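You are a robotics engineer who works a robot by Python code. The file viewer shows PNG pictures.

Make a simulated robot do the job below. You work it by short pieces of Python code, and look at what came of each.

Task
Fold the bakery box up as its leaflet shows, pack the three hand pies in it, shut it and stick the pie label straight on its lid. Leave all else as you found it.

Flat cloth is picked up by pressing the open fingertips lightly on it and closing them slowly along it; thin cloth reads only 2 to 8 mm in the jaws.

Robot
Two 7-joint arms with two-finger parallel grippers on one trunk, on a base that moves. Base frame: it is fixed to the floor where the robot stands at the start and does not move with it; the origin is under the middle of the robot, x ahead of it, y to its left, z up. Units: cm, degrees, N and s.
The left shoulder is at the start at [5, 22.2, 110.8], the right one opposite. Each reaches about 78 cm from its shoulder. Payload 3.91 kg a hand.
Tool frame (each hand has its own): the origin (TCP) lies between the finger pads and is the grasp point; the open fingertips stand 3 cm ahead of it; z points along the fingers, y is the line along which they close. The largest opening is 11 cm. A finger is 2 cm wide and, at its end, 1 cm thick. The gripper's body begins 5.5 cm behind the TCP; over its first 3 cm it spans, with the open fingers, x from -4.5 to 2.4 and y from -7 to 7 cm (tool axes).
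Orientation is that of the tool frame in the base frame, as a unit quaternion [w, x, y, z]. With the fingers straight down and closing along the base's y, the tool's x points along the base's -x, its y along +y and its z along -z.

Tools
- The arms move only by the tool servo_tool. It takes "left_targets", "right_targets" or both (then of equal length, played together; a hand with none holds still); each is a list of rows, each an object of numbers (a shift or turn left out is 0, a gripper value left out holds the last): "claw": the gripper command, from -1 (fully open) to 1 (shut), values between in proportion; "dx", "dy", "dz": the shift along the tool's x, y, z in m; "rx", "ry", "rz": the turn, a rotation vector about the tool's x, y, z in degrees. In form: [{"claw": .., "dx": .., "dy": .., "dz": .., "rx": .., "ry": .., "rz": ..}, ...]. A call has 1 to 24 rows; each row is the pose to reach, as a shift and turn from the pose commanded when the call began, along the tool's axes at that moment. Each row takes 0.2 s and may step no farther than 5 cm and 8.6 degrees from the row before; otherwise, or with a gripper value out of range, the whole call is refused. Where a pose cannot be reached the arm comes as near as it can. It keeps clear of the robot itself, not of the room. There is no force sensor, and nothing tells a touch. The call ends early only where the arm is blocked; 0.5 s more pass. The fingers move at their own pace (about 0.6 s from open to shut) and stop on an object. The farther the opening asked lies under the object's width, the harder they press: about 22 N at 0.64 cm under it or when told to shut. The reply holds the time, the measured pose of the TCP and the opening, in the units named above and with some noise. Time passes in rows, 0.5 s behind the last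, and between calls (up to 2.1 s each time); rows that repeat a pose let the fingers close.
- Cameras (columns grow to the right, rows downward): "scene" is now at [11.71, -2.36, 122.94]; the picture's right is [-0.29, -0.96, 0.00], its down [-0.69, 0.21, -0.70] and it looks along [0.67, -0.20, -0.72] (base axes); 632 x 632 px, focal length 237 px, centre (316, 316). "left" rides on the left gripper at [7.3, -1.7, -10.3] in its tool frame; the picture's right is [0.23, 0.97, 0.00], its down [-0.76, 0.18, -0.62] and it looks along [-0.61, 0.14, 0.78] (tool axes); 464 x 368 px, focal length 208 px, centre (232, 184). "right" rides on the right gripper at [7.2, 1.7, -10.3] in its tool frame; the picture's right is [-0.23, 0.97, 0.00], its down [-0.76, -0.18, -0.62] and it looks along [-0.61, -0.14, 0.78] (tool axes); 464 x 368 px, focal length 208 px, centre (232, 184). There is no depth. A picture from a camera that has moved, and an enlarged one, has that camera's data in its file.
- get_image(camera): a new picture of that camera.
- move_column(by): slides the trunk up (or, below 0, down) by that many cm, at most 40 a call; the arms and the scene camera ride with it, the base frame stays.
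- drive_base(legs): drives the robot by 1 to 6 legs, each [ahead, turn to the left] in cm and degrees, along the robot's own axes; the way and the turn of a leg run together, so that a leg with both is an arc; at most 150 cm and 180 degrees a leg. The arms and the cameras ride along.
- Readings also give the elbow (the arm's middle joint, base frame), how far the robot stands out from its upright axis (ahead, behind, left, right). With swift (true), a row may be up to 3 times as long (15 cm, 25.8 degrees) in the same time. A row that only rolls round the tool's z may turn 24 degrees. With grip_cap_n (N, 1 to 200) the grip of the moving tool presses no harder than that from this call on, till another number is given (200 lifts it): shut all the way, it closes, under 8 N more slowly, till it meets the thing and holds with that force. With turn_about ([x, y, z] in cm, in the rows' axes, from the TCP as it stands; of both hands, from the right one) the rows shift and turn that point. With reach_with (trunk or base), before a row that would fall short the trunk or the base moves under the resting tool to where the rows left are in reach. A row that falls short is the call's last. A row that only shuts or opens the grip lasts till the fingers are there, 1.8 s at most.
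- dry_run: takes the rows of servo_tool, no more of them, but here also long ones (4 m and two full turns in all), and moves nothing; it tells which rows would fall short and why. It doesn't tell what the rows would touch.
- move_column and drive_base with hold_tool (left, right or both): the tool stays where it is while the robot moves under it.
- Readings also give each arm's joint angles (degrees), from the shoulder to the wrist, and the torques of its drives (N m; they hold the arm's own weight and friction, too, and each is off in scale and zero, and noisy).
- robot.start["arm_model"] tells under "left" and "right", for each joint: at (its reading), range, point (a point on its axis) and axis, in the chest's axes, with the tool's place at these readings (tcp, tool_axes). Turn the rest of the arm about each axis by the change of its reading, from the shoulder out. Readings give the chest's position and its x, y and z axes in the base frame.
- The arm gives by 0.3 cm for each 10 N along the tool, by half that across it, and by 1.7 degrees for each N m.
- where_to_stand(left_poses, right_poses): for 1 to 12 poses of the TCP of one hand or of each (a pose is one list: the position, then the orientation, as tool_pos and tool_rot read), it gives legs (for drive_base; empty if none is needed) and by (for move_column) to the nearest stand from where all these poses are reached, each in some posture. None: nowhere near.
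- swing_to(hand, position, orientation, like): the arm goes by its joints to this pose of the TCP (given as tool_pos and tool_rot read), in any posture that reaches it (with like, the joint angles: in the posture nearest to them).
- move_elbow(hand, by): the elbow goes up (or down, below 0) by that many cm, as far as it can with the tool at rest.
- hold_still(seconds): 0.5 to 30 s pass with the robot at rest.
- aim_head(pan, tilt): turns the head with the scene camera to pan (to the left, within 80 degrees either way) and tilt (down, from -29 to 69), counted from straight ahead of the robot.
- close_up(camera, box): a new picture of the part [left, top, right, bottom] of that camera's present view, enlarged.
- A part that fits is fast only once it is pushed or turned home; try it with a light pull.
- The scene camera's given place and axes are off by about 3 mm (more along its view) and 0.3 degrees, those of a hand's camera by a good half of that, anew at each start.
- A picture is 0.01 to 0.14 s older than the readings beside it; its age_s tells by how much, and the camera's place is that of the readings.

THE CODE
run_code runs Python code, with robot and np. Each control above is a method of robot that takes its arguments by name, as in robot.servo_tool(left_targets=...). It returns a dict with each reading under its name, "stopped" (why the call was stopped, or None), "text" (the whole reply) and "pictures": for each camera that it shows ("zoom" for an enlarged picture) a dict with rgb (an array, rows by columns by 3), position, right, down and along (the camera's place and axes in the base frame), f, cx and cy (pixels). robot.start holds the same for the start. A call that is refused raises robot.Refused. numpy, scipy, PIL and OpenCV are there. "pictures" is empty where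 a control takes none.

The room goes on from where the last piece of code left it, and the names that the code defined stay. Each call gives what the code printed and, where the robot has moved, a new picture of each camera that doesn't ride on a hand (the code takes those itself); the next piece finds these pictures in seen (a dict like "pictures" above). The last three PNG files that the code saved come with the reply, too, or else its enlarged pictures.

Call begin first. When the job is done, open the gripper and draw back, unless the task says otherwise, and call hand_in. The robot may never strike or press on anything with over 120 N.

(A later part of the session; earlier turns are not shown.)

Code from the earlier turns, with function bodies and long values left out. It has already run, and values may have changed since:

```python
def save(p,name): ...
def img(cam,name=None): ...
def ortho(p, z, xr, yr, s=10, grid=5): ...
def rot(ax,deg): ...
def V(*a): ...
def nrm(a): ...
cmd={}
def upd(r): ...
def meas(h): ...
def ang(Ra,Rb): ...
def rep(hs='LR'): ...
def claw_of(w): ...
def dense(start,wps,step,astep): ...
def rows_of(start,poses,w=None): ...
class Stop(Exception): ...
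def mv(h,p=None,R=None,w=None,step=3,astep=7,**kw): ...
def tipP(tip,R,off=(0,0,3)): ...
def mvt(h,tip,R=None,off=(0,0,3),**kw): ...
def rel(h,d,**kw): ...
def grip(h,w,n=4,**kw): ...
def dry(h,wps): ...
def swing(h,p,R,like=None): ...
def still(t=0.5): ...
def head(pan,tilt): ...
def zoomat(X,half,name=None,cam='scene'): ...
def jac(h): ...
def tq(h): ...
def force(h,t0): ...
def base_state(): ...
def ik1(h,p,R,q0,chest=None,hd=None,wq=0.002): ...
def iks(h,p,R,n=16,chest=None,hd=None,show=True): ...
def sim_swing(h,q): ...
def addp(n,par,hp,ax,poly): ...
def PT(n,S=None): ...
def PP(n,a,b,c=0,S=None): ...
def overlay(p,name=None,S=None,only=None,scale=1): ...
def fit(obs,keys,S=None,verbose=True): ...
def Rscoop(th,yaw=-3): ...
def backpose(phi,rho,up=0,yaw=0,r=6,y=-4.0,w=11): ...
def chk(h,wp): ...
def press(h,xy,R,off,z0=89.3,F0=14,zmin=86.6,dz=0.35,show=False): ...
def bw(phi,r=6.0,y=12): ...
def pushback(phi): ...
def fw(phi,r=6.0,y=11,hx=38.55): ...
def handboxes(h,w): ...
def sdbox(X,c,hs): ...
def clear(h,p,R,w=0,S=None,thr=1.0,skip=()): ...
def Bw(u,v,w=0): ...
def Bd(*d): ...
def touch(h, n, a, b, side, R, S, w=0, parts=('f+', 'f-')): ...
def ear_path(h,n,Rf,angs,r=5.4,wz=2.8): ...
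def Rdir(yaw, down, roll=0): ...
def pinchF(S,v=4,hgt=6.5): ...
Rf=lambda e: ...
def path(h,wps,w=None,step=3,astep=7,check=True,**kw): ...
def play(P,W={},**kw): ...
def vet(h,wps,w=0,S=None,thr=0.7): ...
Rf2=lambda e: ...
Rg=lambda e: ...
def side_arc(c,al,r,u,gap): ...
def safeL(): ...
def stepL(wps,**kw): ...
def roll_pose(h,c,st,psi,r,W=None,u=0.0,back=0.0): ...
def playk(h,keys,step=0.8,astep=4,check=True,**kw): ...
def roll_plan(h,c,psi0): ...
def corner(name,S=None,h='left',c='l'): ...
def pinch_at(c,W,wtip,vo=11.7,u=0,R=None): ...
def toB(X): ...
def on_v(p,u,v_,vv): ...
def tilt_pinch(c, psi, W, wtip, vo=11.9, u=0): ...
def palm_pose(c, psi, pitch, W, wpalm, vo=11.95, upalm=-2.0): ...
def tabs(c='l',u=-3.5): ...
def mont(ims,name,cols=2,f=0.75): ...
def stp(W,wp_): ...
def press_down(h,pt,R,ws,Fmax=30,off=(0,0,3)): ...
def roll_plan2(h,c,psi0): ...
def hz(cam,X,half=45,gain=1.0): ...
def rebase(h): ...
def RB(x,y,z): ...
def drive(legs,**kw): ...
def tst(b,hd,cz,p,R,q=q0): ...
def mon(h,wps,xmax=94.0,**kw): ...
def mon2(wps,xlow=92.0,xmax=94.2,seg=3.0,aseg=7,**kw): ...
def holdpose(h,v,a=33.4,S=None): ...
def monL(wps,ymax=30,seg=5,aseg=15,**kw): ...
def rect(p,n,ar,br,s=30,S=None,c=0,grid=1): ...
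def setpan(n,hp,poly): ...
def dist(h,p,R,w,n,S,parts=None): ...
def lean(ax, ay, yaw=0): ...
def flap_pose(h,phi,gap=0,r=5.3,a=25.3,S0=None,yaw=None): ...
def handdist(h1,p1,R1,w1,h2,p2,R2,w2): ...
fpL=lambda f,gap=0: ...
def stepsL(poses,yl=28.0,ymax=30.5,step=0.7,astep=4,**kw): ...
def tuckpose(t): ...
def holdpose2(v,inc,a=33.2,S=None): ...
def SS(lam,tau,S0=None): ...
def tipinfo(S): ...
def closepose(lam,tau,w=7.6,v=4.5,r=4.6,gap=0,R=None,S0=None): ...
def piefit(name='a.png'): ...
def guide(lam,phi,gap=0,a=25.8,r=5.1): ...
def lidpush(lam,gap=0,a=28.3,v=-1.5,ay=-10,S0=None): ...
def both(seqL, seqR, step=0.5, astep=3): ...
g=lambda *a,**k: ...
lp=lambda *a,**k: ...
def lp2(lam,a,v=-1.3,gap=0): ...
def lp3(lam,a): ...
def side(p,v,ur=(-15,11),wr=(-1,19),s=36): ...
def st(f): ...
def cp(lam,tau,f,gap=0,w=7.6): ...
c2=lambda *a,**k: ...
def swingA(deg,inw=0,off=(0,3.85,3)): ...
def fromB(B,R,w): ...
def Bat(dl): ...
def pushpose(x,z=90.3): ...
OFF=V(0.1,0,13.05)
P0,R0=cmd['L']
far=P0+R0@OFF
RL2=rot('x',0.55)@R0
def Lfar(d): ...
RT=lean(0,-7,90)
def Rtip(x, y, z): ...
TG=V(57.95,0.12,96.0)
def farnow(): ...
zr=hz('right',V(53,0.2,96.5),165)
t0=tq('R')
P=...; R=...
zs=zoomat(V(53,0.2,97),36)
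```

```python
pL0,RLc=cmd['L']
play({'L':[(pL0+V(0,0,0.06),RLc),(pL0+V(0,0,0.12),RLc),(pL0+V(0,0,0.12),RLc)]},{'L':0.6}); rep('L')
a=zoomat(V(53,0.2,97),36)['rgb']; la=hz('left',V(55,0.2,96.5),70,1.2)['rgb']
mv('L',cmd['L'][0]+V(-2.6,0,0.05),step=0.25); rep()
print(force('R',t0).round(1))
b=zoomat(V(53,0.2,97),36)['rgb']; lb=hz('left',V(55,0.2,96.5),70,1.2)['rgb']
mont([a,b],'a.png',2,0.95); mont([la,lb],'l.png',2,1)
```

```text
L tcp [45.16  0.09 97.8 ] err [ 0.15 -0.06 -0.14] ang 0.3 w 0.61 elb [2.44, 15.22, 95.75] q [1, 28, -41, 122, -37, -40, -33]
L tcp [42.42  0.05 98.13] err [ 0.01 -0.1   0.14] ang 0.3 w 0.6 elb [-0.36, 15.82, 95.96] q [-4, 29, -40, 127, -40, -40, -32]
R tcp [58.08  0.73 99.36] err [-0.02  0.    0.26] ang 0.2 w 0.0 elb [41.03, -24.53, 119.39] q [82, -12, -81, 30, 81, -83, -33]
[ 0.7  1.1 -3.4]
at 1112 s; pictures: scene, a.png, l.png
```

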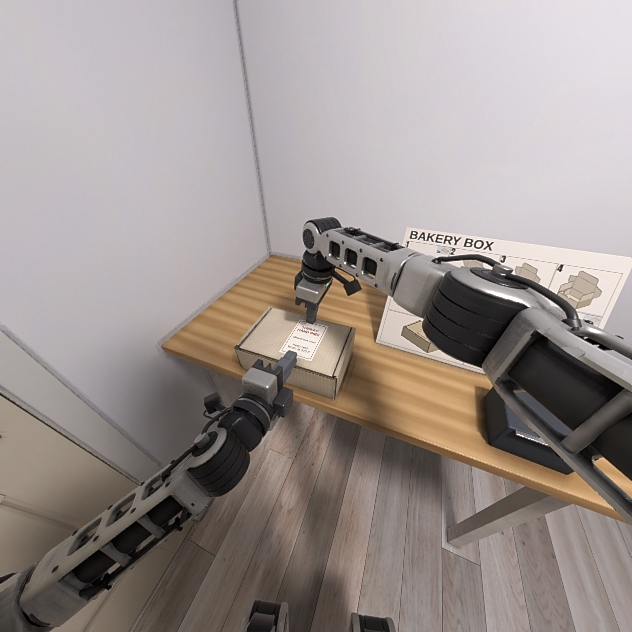

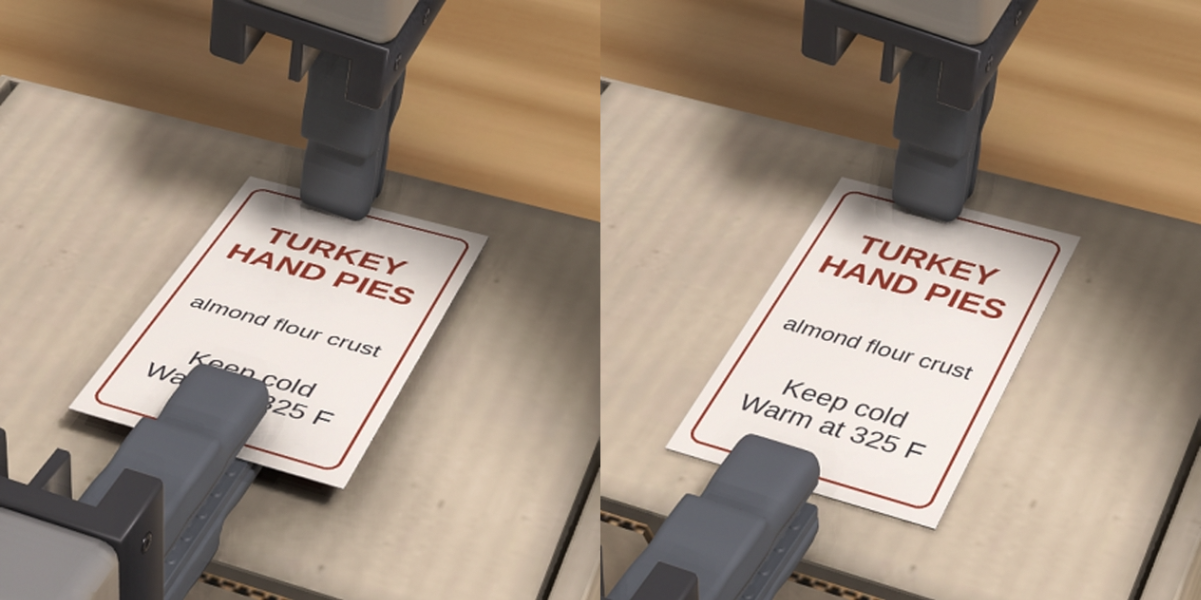

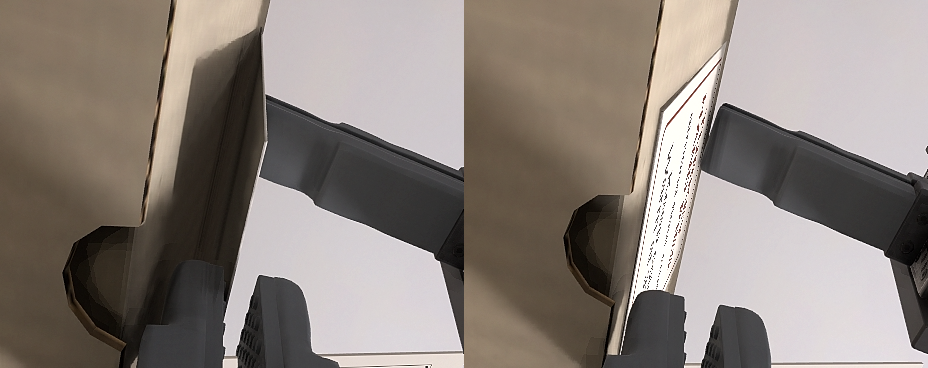

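```python
mv('L',cmd['L'][0]+V(-2,0,1.5),step=0.7); mv('L',V(36,9,103),Rdir(10,8,90),w=4,step=1.5)
rel('R',(0,0,1.5),step=0.4)
mv('R',V(53,-3,108),Rdir(90,84),w=11,step=2); rep()
def topview(name='a.png'):
    zr=hz('right',V(52.3,0,96),160); zs=zoomat(V(52,2,96),62)
    a=ortho(zr,95.97,(42,63),(-12,17),24,0); b=ortho(zs,95.97,(42,63),(-12,17),24,0)
    mont([a,b],name,2,1); return zr,zs,a,b
zr,zs,oa,ob=topview()
```

```text
L tcp [ 36.04   9.13 103.11] err [0.04 0.13 0.11] ang 0.2 w 3.99 elb [-6.93, 20.68, 101.43] q [-19, 44, -24, 143, -38, -47, -24]
R tcp [ 52.98  -3.22 108.03] err [-0.02 -0.22  0.03] ang 0.2 w 11.0 elb [44.57, -32.54, 123.4] q [90, 5, -82, 66, 88, -92, -13]
at 1119 s; pictures: scene, a.png
```

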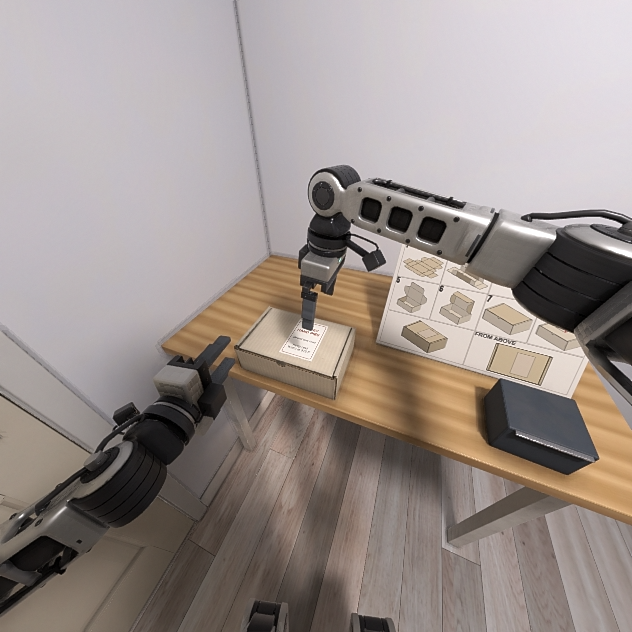

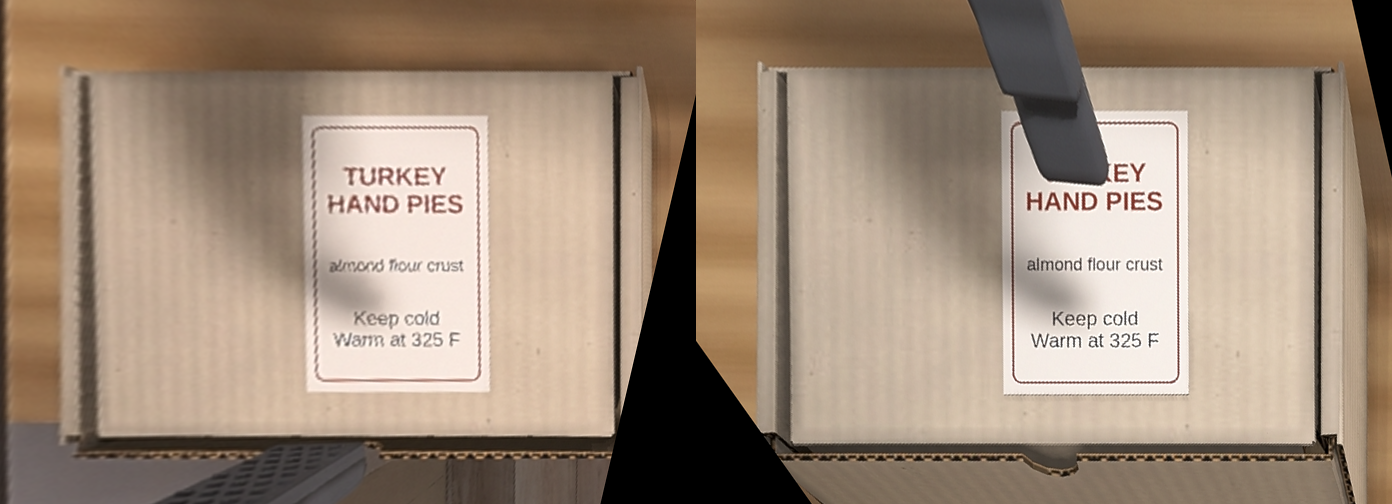

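```python
grip('R',0)
RT=lean(0,-4,90)
def Rc(x,y,z): return V(x,y,z)-RT@V(1,0,3)+V(0,-0.0,0),RT   # lowest (right-hand) edge of the tip at (x,y,z)
def dab(x,y,F0=8,zmin=95.2,show=False):
    mv('R',*Rc(x,y,97.2),step=1.5); mv('R',*Rc(x,y,96.5),step=0.4); t=tq('R')
    for z_ in np.arange(95.95,zmin,-0.15):
        mv('R',*Rc(x,y,z_),step=0.2); F=force('R',t); e=meas('R')[0]-cmd['R'][0]
        if show: print('  %.2f'%z_,e,F.round(1))
        if F[2]<-F0 or e[2]>0.6: break
    upd(robot.hold_still(seconds=1.0)); P,R=meas('R')
    print((x,y),'cmd z %.2f'%z_,'tip z %.2f'%(P+R@V(1,0,3))[2],'F',F.round(1))
    mv('R',*Rc(x,y,97.2),step=0.6)
mv('R',*Rc(52.4,-0.3,99),step=2)
dab(52.4,-0.3,show=True)
zs=zoomat(V(52,2,95),62); save(zs,'a.png')
```

```text
95.95 [0.1  0.16 0.12] [ 1.6  1.  -2.4]
  95.80 [0.11 0.16 0.25] [ 0.  -0.6 -4.5]
  95.65 [0.1  0.16 0.39] [ 0.8  1.5 -8.8]
(52.4, -0.3) cmd z 95.65 tip z 96.04 F [ 0.8  1.5 -8.8]
at 1127 s; pictures: scene, a.png
```

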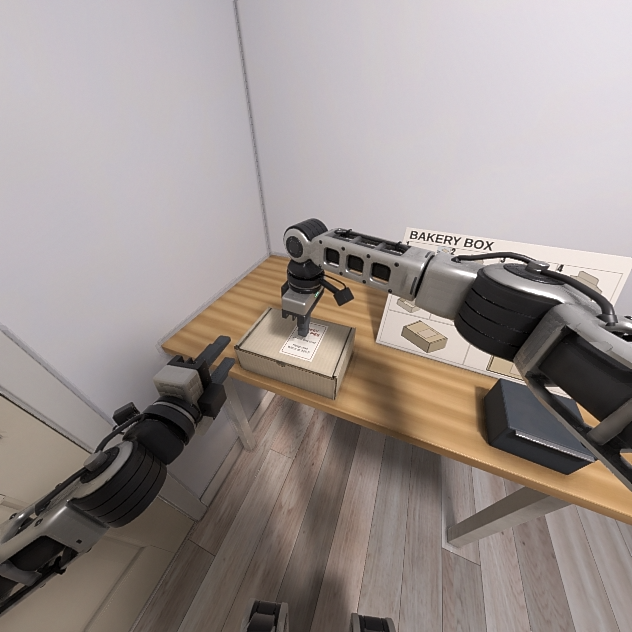

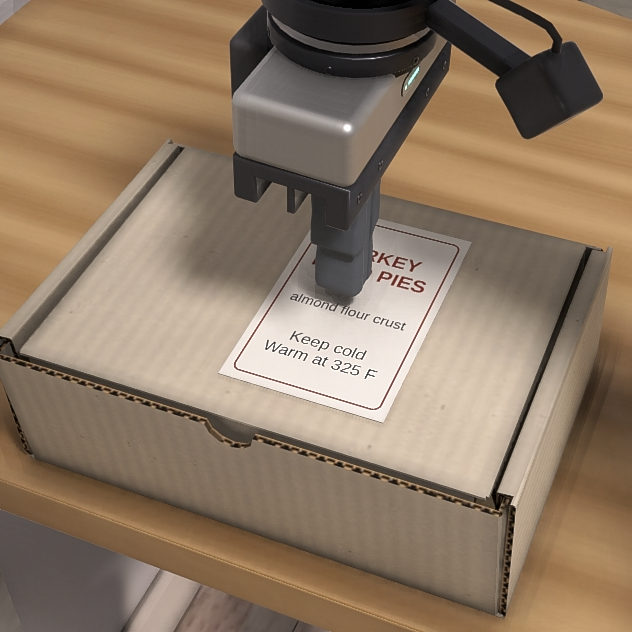

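```python
rep()
img('scene','s.png')
```

```text
L tcp [ 36.04   9.12 103.14] err [0.04 0.12 0.14] ang 0.2 w 3.99 elb [-6.93, 20.68, 101.43] q [-19, 44, -24, 143, -38, -47, -24]
R tcp [ 52.41   0.47 100.31] err [ 0.01 -0.02  0.05] ang 0.2 w 0.01 elb [42.7, -28.02, 119.46] q [83, -5, -85, 54, 82, -86, -16]
at 1127 s; pictures: s.png
```

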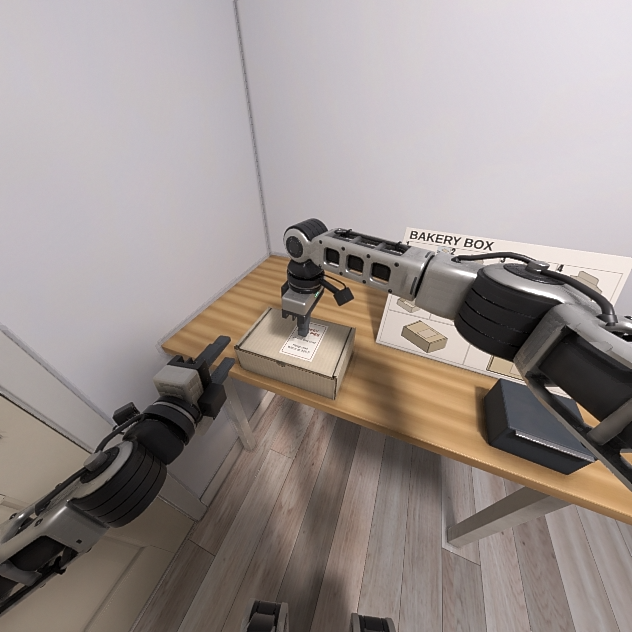

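```python
for (x,y) in [(48.2,-0.3),(48.2,-2.6),(52.4,-2.6),(56.6,-2.6)]:
    dab(x,y)
rep()
hz('right',V(52.3,0,96),160)
img('scene','s.png')
```

```text
(48.2, -0.3) cmd z 95.50 tip z 95.86 F [-0.2  2.5 -8.3]
(48.2, -2.6) cmd z 95.35 tip z 95.84 F [  0.6   2.  -10.1]
(52.4, -2.6) cmd z 95.50 tip z 96.12 F [ 0.5  2.5 -8.7]
(56.6, -2.6) cmd z 95.65 tip z 96.23 F [ 0.7  2.8 -8.1]
L tcp [ 36.04   9.13 103.11] err [0.04 0.13 0.11] ang 0.2 w 3.99 elb [-7.1, 20.76, 101.66] q [-19, 44, -24, 143, -38, -47, -24]
R tcp [ 56.7   -1.8  100.16] err [ 0.1   0.01 -0.1 ] ang 0.1 w 0.01 elb [42.95, -28.4, 119.92] q [84, -4, -86, 47, 85, -85, -24]
at 1150 s; pictures: scene, s.png
```

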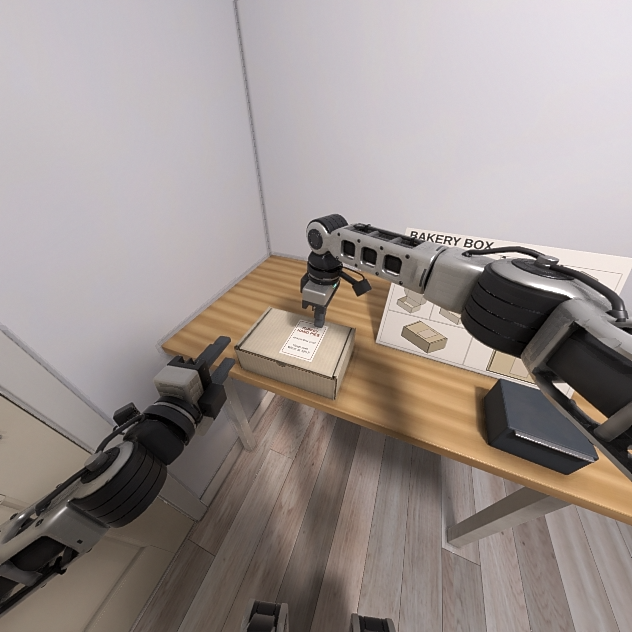

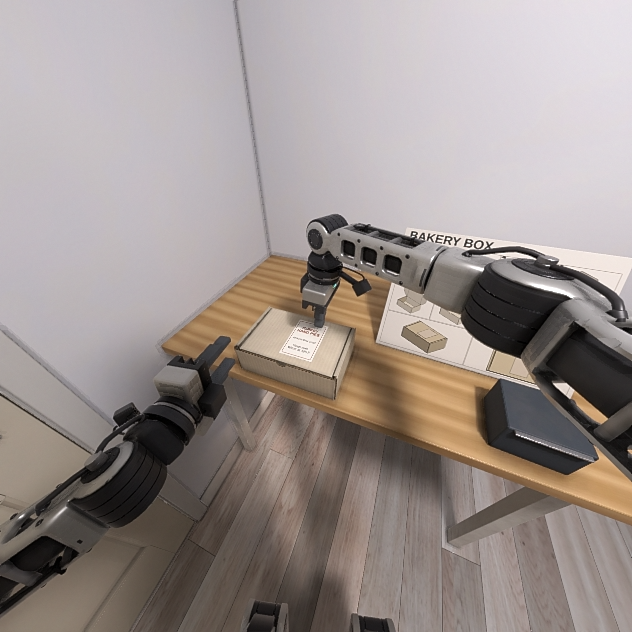

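```python
for (x,y) in [(56.6,-0.3),(56.4,2.4),(52.4,2.4),(48.2,2.4)]:
    dab(x,y)
rep()
mv('R',*Rc(50,1,100),step=1.5)
mv('R',V(53,-3,108),Rdir(90,84),w=11)
rep()
_=topview('a.png')
```

```text
(56.6, -0.3) cmd z 95.50 tip z 96.03 F [  0.7   1.4 -11.2]
(56.4, 2.4) cmd z 95.65 tip z 96.14 F [  0.3  -1.1 -10.1]
(52.4, 2.4) cmd z 95.50 tip z 96.05 F [  0.8   1.4 -10.1]
(48.2, 2.4) cmd z 95.50 tip z 95.91 F [ 0.4  1.5 -8.8]
L tcp [ 36.12   9.16 103.13] err [0.12 0.16 0.13] ang 0.2 w 3.99 elb [-6.9, 20.78, 101.65] q [-19, 44, -24, 143, -38, -47, -24]
R tcp [ 48.13   3.28 100.21] err [-0.07  0.09 -0.05] ang 0.2 w 0.01 elb [41.87, -26.18, 120.79] q [86, -8, -92, 57, 88, -83, -9]
L tcp [ 36.11   9.17 103.11] err [0.11 0.17 0.11] ang 0.2 w 3.99 elb [-6.85, 20.66, 101.44] q [-19, 44, -24, 143, -38, -47, -24]
R tcp [ 53.07  -2.92 107.92] err [ 0.07  0.08 -0.08] ang 0.1 w 10.98 elb [44.25, -32.44, 124.01] q [92, 4, -85, 65, 91, -90, -14]
at 1175 s; pictures: scene, a.png
```

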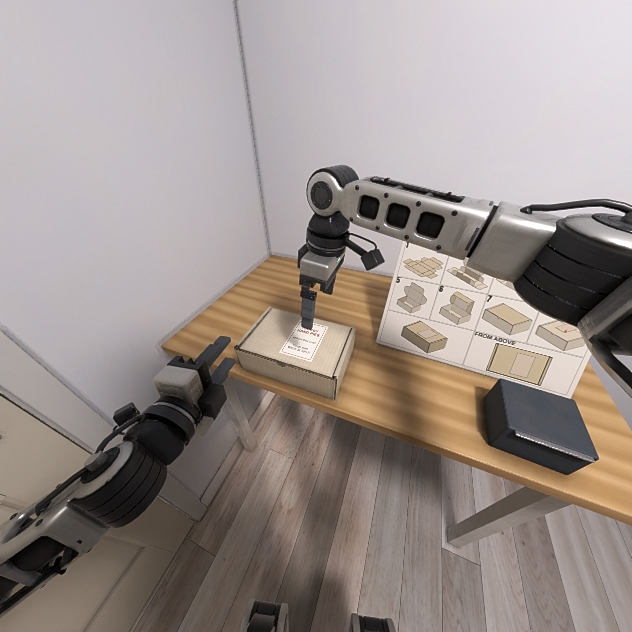

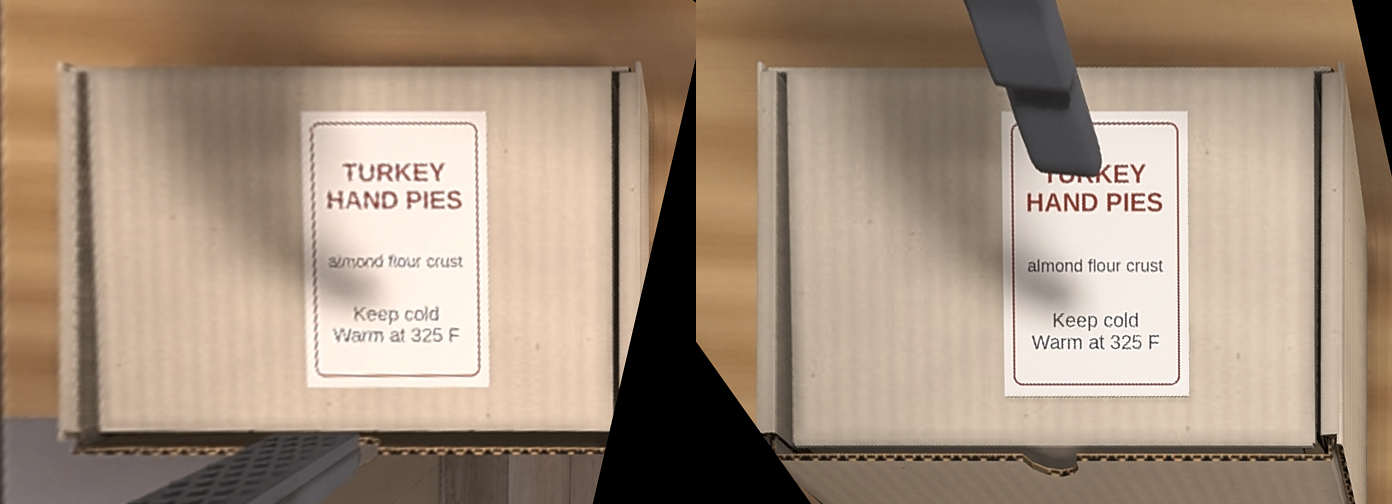

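```python
mv('R',V(48,-10,112),Rdir(90,84),w=11)
rep()
img('scene','s.png')
```

```text
L tcp [ 36.12   9.16 103.11] err [0.12 0.16 0.11] ang 0.2 w 3.99 elb [-6.85, 20.66, 101.44] q [-19, 44, -24, 143, -38, -47, -24]
R tcp [ 48.26 -10.02 111.9 ] err [ 0.26 -0.02 -0.1 ] ang 0.3 w 10.98 elb [45.34, -40.28, 125.62] q [96, 20, -83, 92, 96, -93, -2]
at 1176 s; pictures: scene, s.png
```

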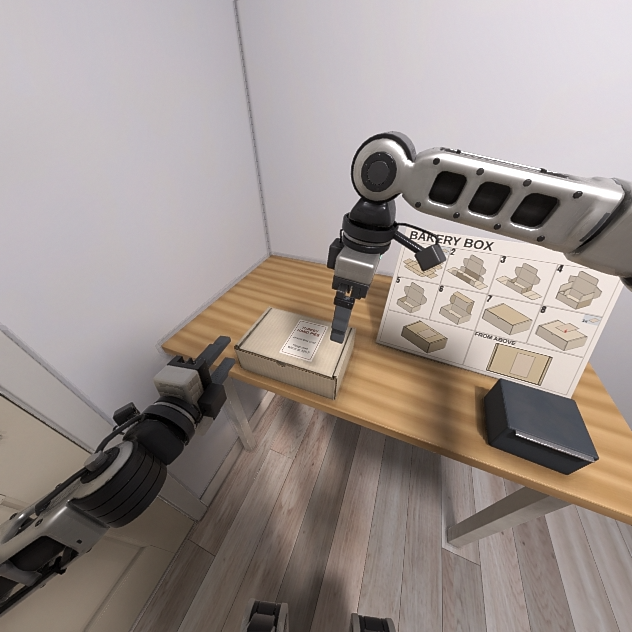

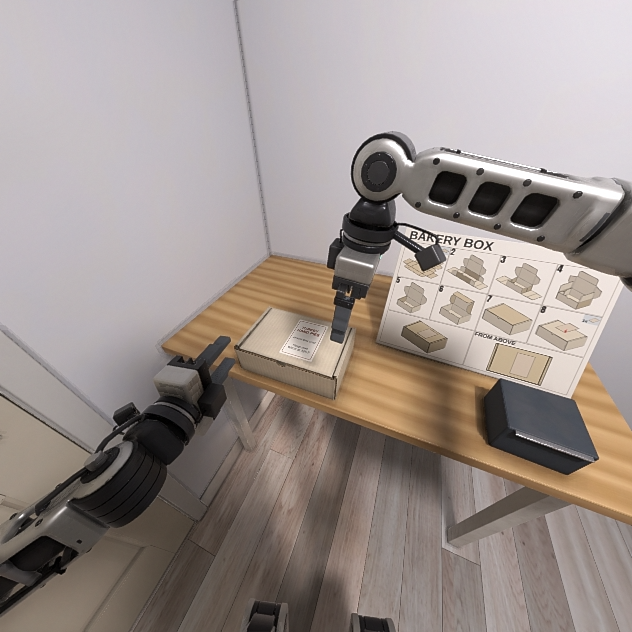

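```python
z=robot.close_up(camera='scene',box=[376,200,632,420])['pictures']['zoom']; save(z,'a.png')
z=robot.close_up(camera='scene',box=[480,285,610,415])['pictures']['zoom']; save(z,'b.png')
z=robot.close_up(camera='scene',box=[228,285,362,419])['pictures']['zoom']; save(z,'c.png')
```

```text
at 1176 s; pictures: a.png, b.png, c.png
```

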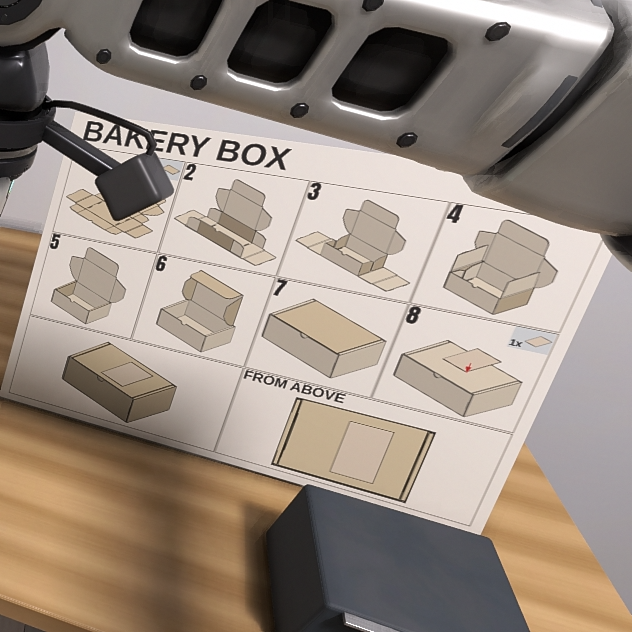

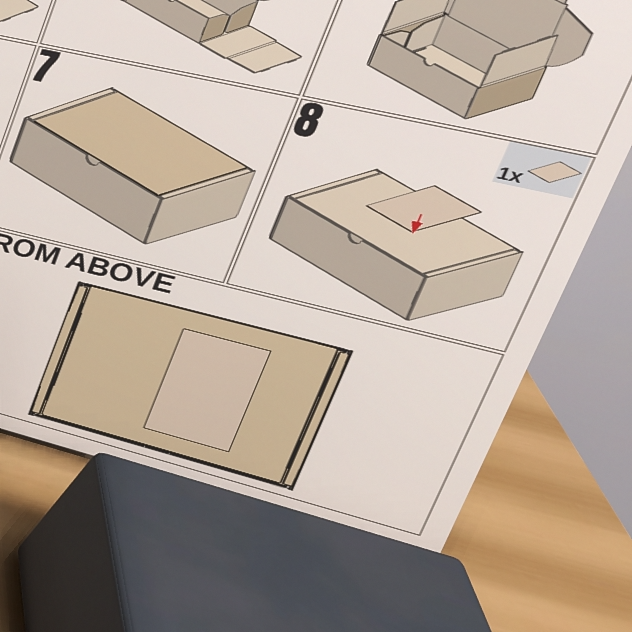

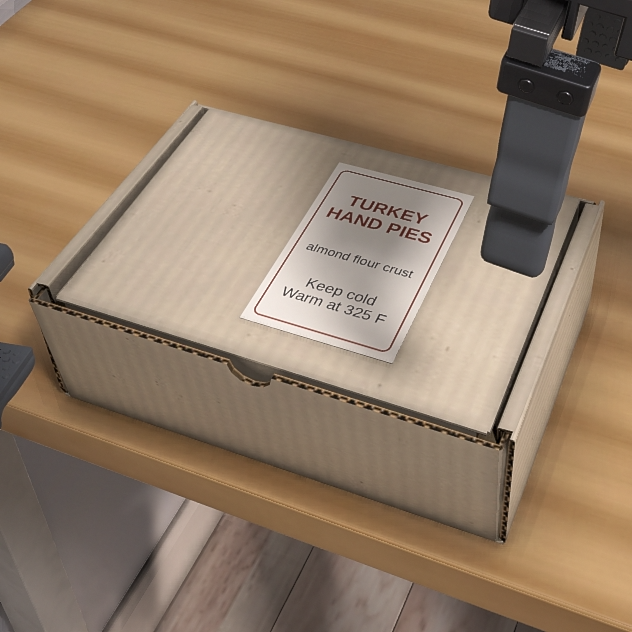

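```python
z0=zoomat(V(52,2,96),62); o0=ortho(z0,95.97,(42,63),(-12,17),24,0)
grip('R',0)
mv('R',*Rc(52.4,-0.3,101))
mv('R',*Rc(52.4,-0.3,97.2),step=1.0); mv('R',*Rc(52.4,-0.3,96.5),step=0.4); t=tq('R')
for z_ in np.arange(96.1,95.4,-0.1):
    mv('R',*Rc(52.4,-0.3,z_),step=0.2); F=force('R',t); print('%.2f'%z_,F.round(1))
    if F[2]<-3.5: break
for dx in (0.15,0.3,0.45):
    mv('R',*Rc(52.4+dx,-0.3,z_),step=0.15); F=force('R',t); print(dx,F.round(1),meas('R')[0]-cmd['R'][0])
mv('R',*Rc(52.85,-0.3,98),step=0.6)
mv('R',V(48,-10,112),Rdir(90,84),w=11)
z1=zoomat(V(52,2,96),62); o1=ortho(z1,95.97,(42,63),(-12,17),24,0)
mont([o0,o1],'a.png',2,1)
```

```text
96.10 [-0.1  1.1  0. ]
96.00 [-1.  -1.  -0.7]
95.90 [ 0.3  1.5 -2.8]
95.80 [ 0.6  2.2 -5.4]
0.15 [ 2.1  1.1 -4.5] [-0.17  0.02  0.2 ]
0.3 [ 2.6  1.7 -2.4] [-0.12  0.    0.2 ]
0.45 [ 3.2  1.1 -4.2] [-0.19  0.04  0.28]
at 1187 s; pictures: scene, a.png
```

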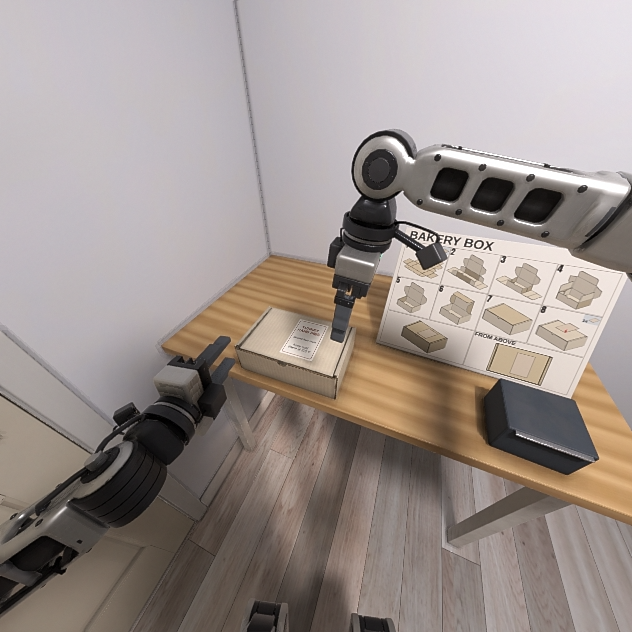

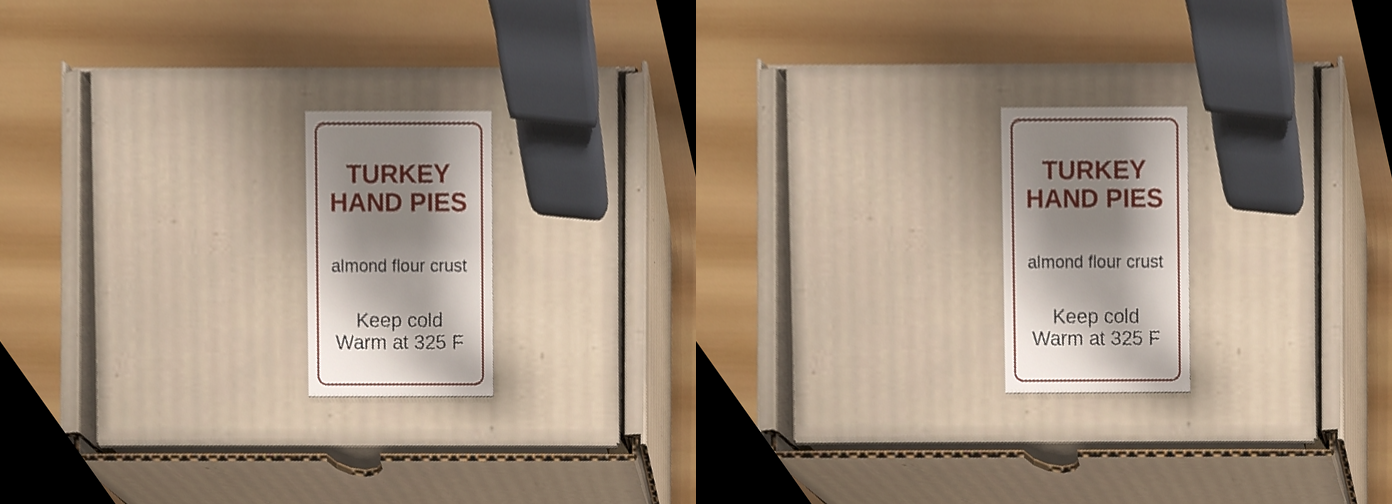

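```python
mv('R',V(45,-20,114),Rdir(90,84),w=11)
drive([[-10,0]])
grip('L',11)
upd(robot.hold_still(seconds=5))
rep()
img('scene','s.png')
zoomat(V(52,2,94),55,'a.png')
```

```text
None at [ -4.77 -22.69 122.71] hd 15.8 [45.8, 29.3, 49.4, 45.6]
L tcp [ 26.42   6.4  103.06] err [-0.1  -0.08  0.11] ang 0.0 w 11.03 elb [-16.7, 17.81, 101.45] q [-19, 44, -24, 143, -38, -47, -24]
R tcp [ 35.47 -22.66 114.01] err [-0.06  0.04  0.04] ang 0.0 w 11.01 elb [33.88, -52.53, 126.26] q [98, 39, -79, 112, 102, -96, 1]
at 1197 s; pictures: scene, s.png, a.png
```

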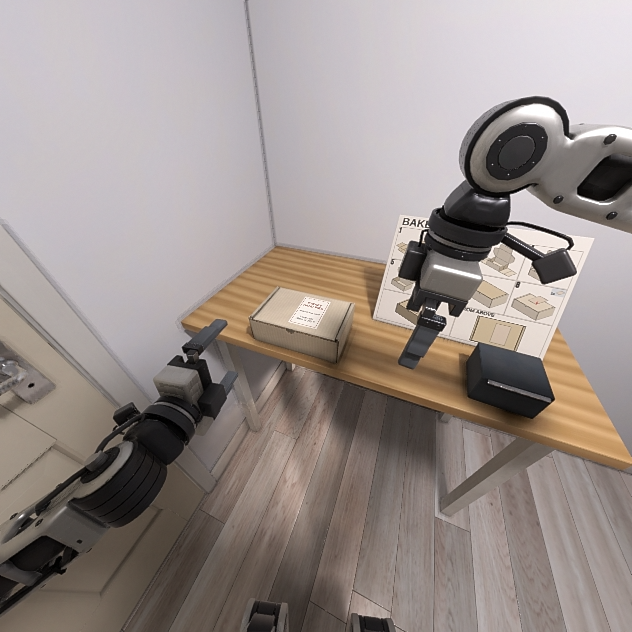

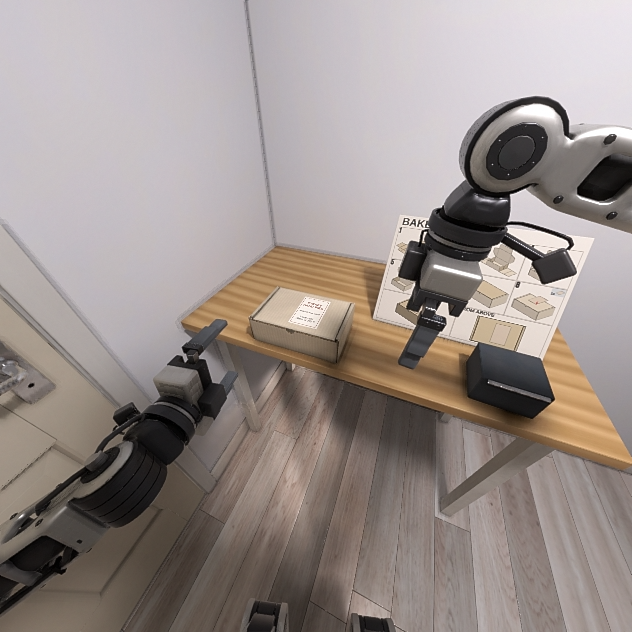

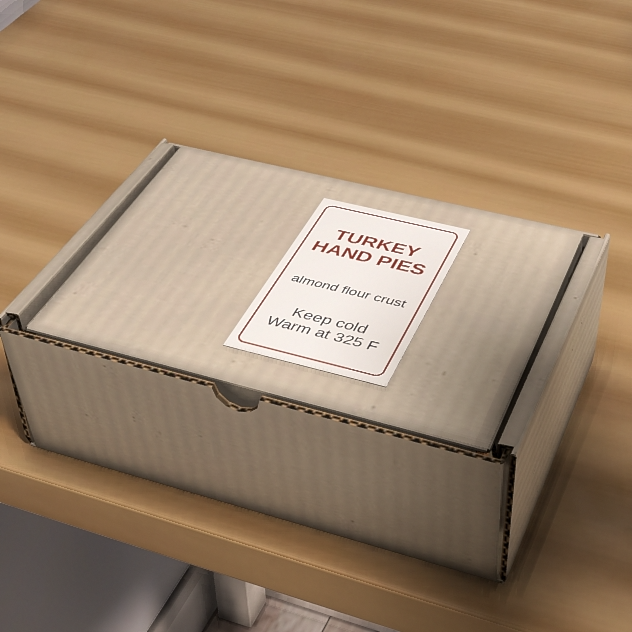

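```python
p0=robot.start['pictures']['scene']
upd(robot.hold_still(seconds=5))
p1=img('scene')
a=ortho(p0,88,(35,110),(-72,45),6,0); b=ortho(p1,88,(35,110),(-72,45),6,0)
mont([a,b],'a.png',2,1)
save(p0,'b.png')
```

```text
at 1202 s; pictures: scene, a.png, b.png
```

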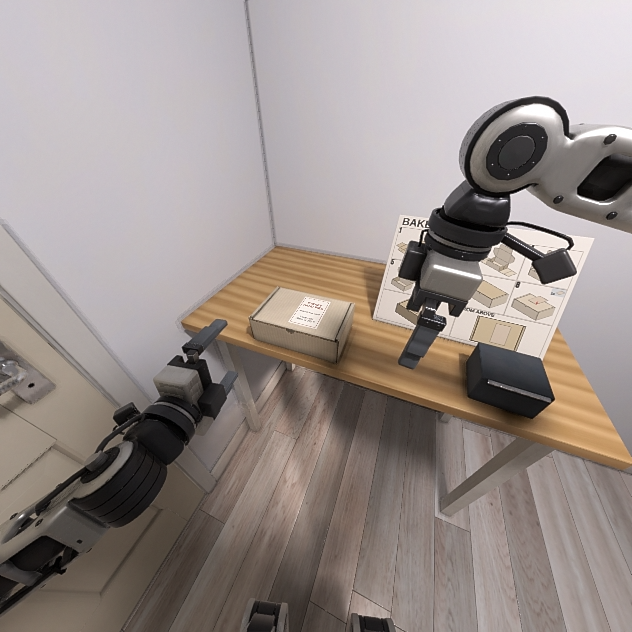

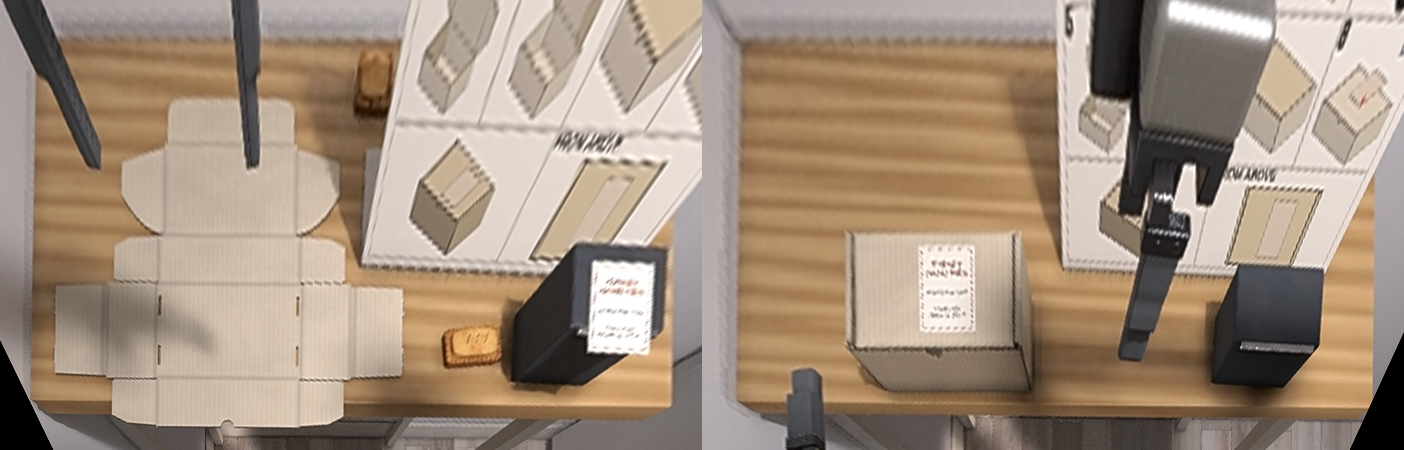

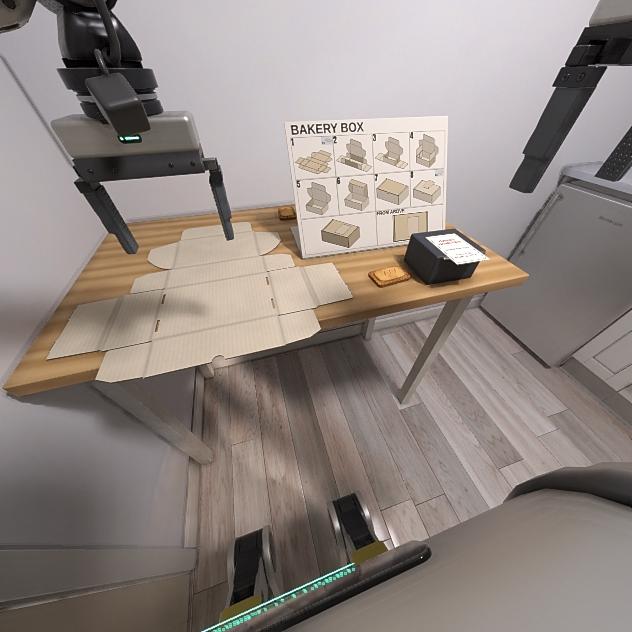

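Request:
hand_in()

```text
Handed in.
```

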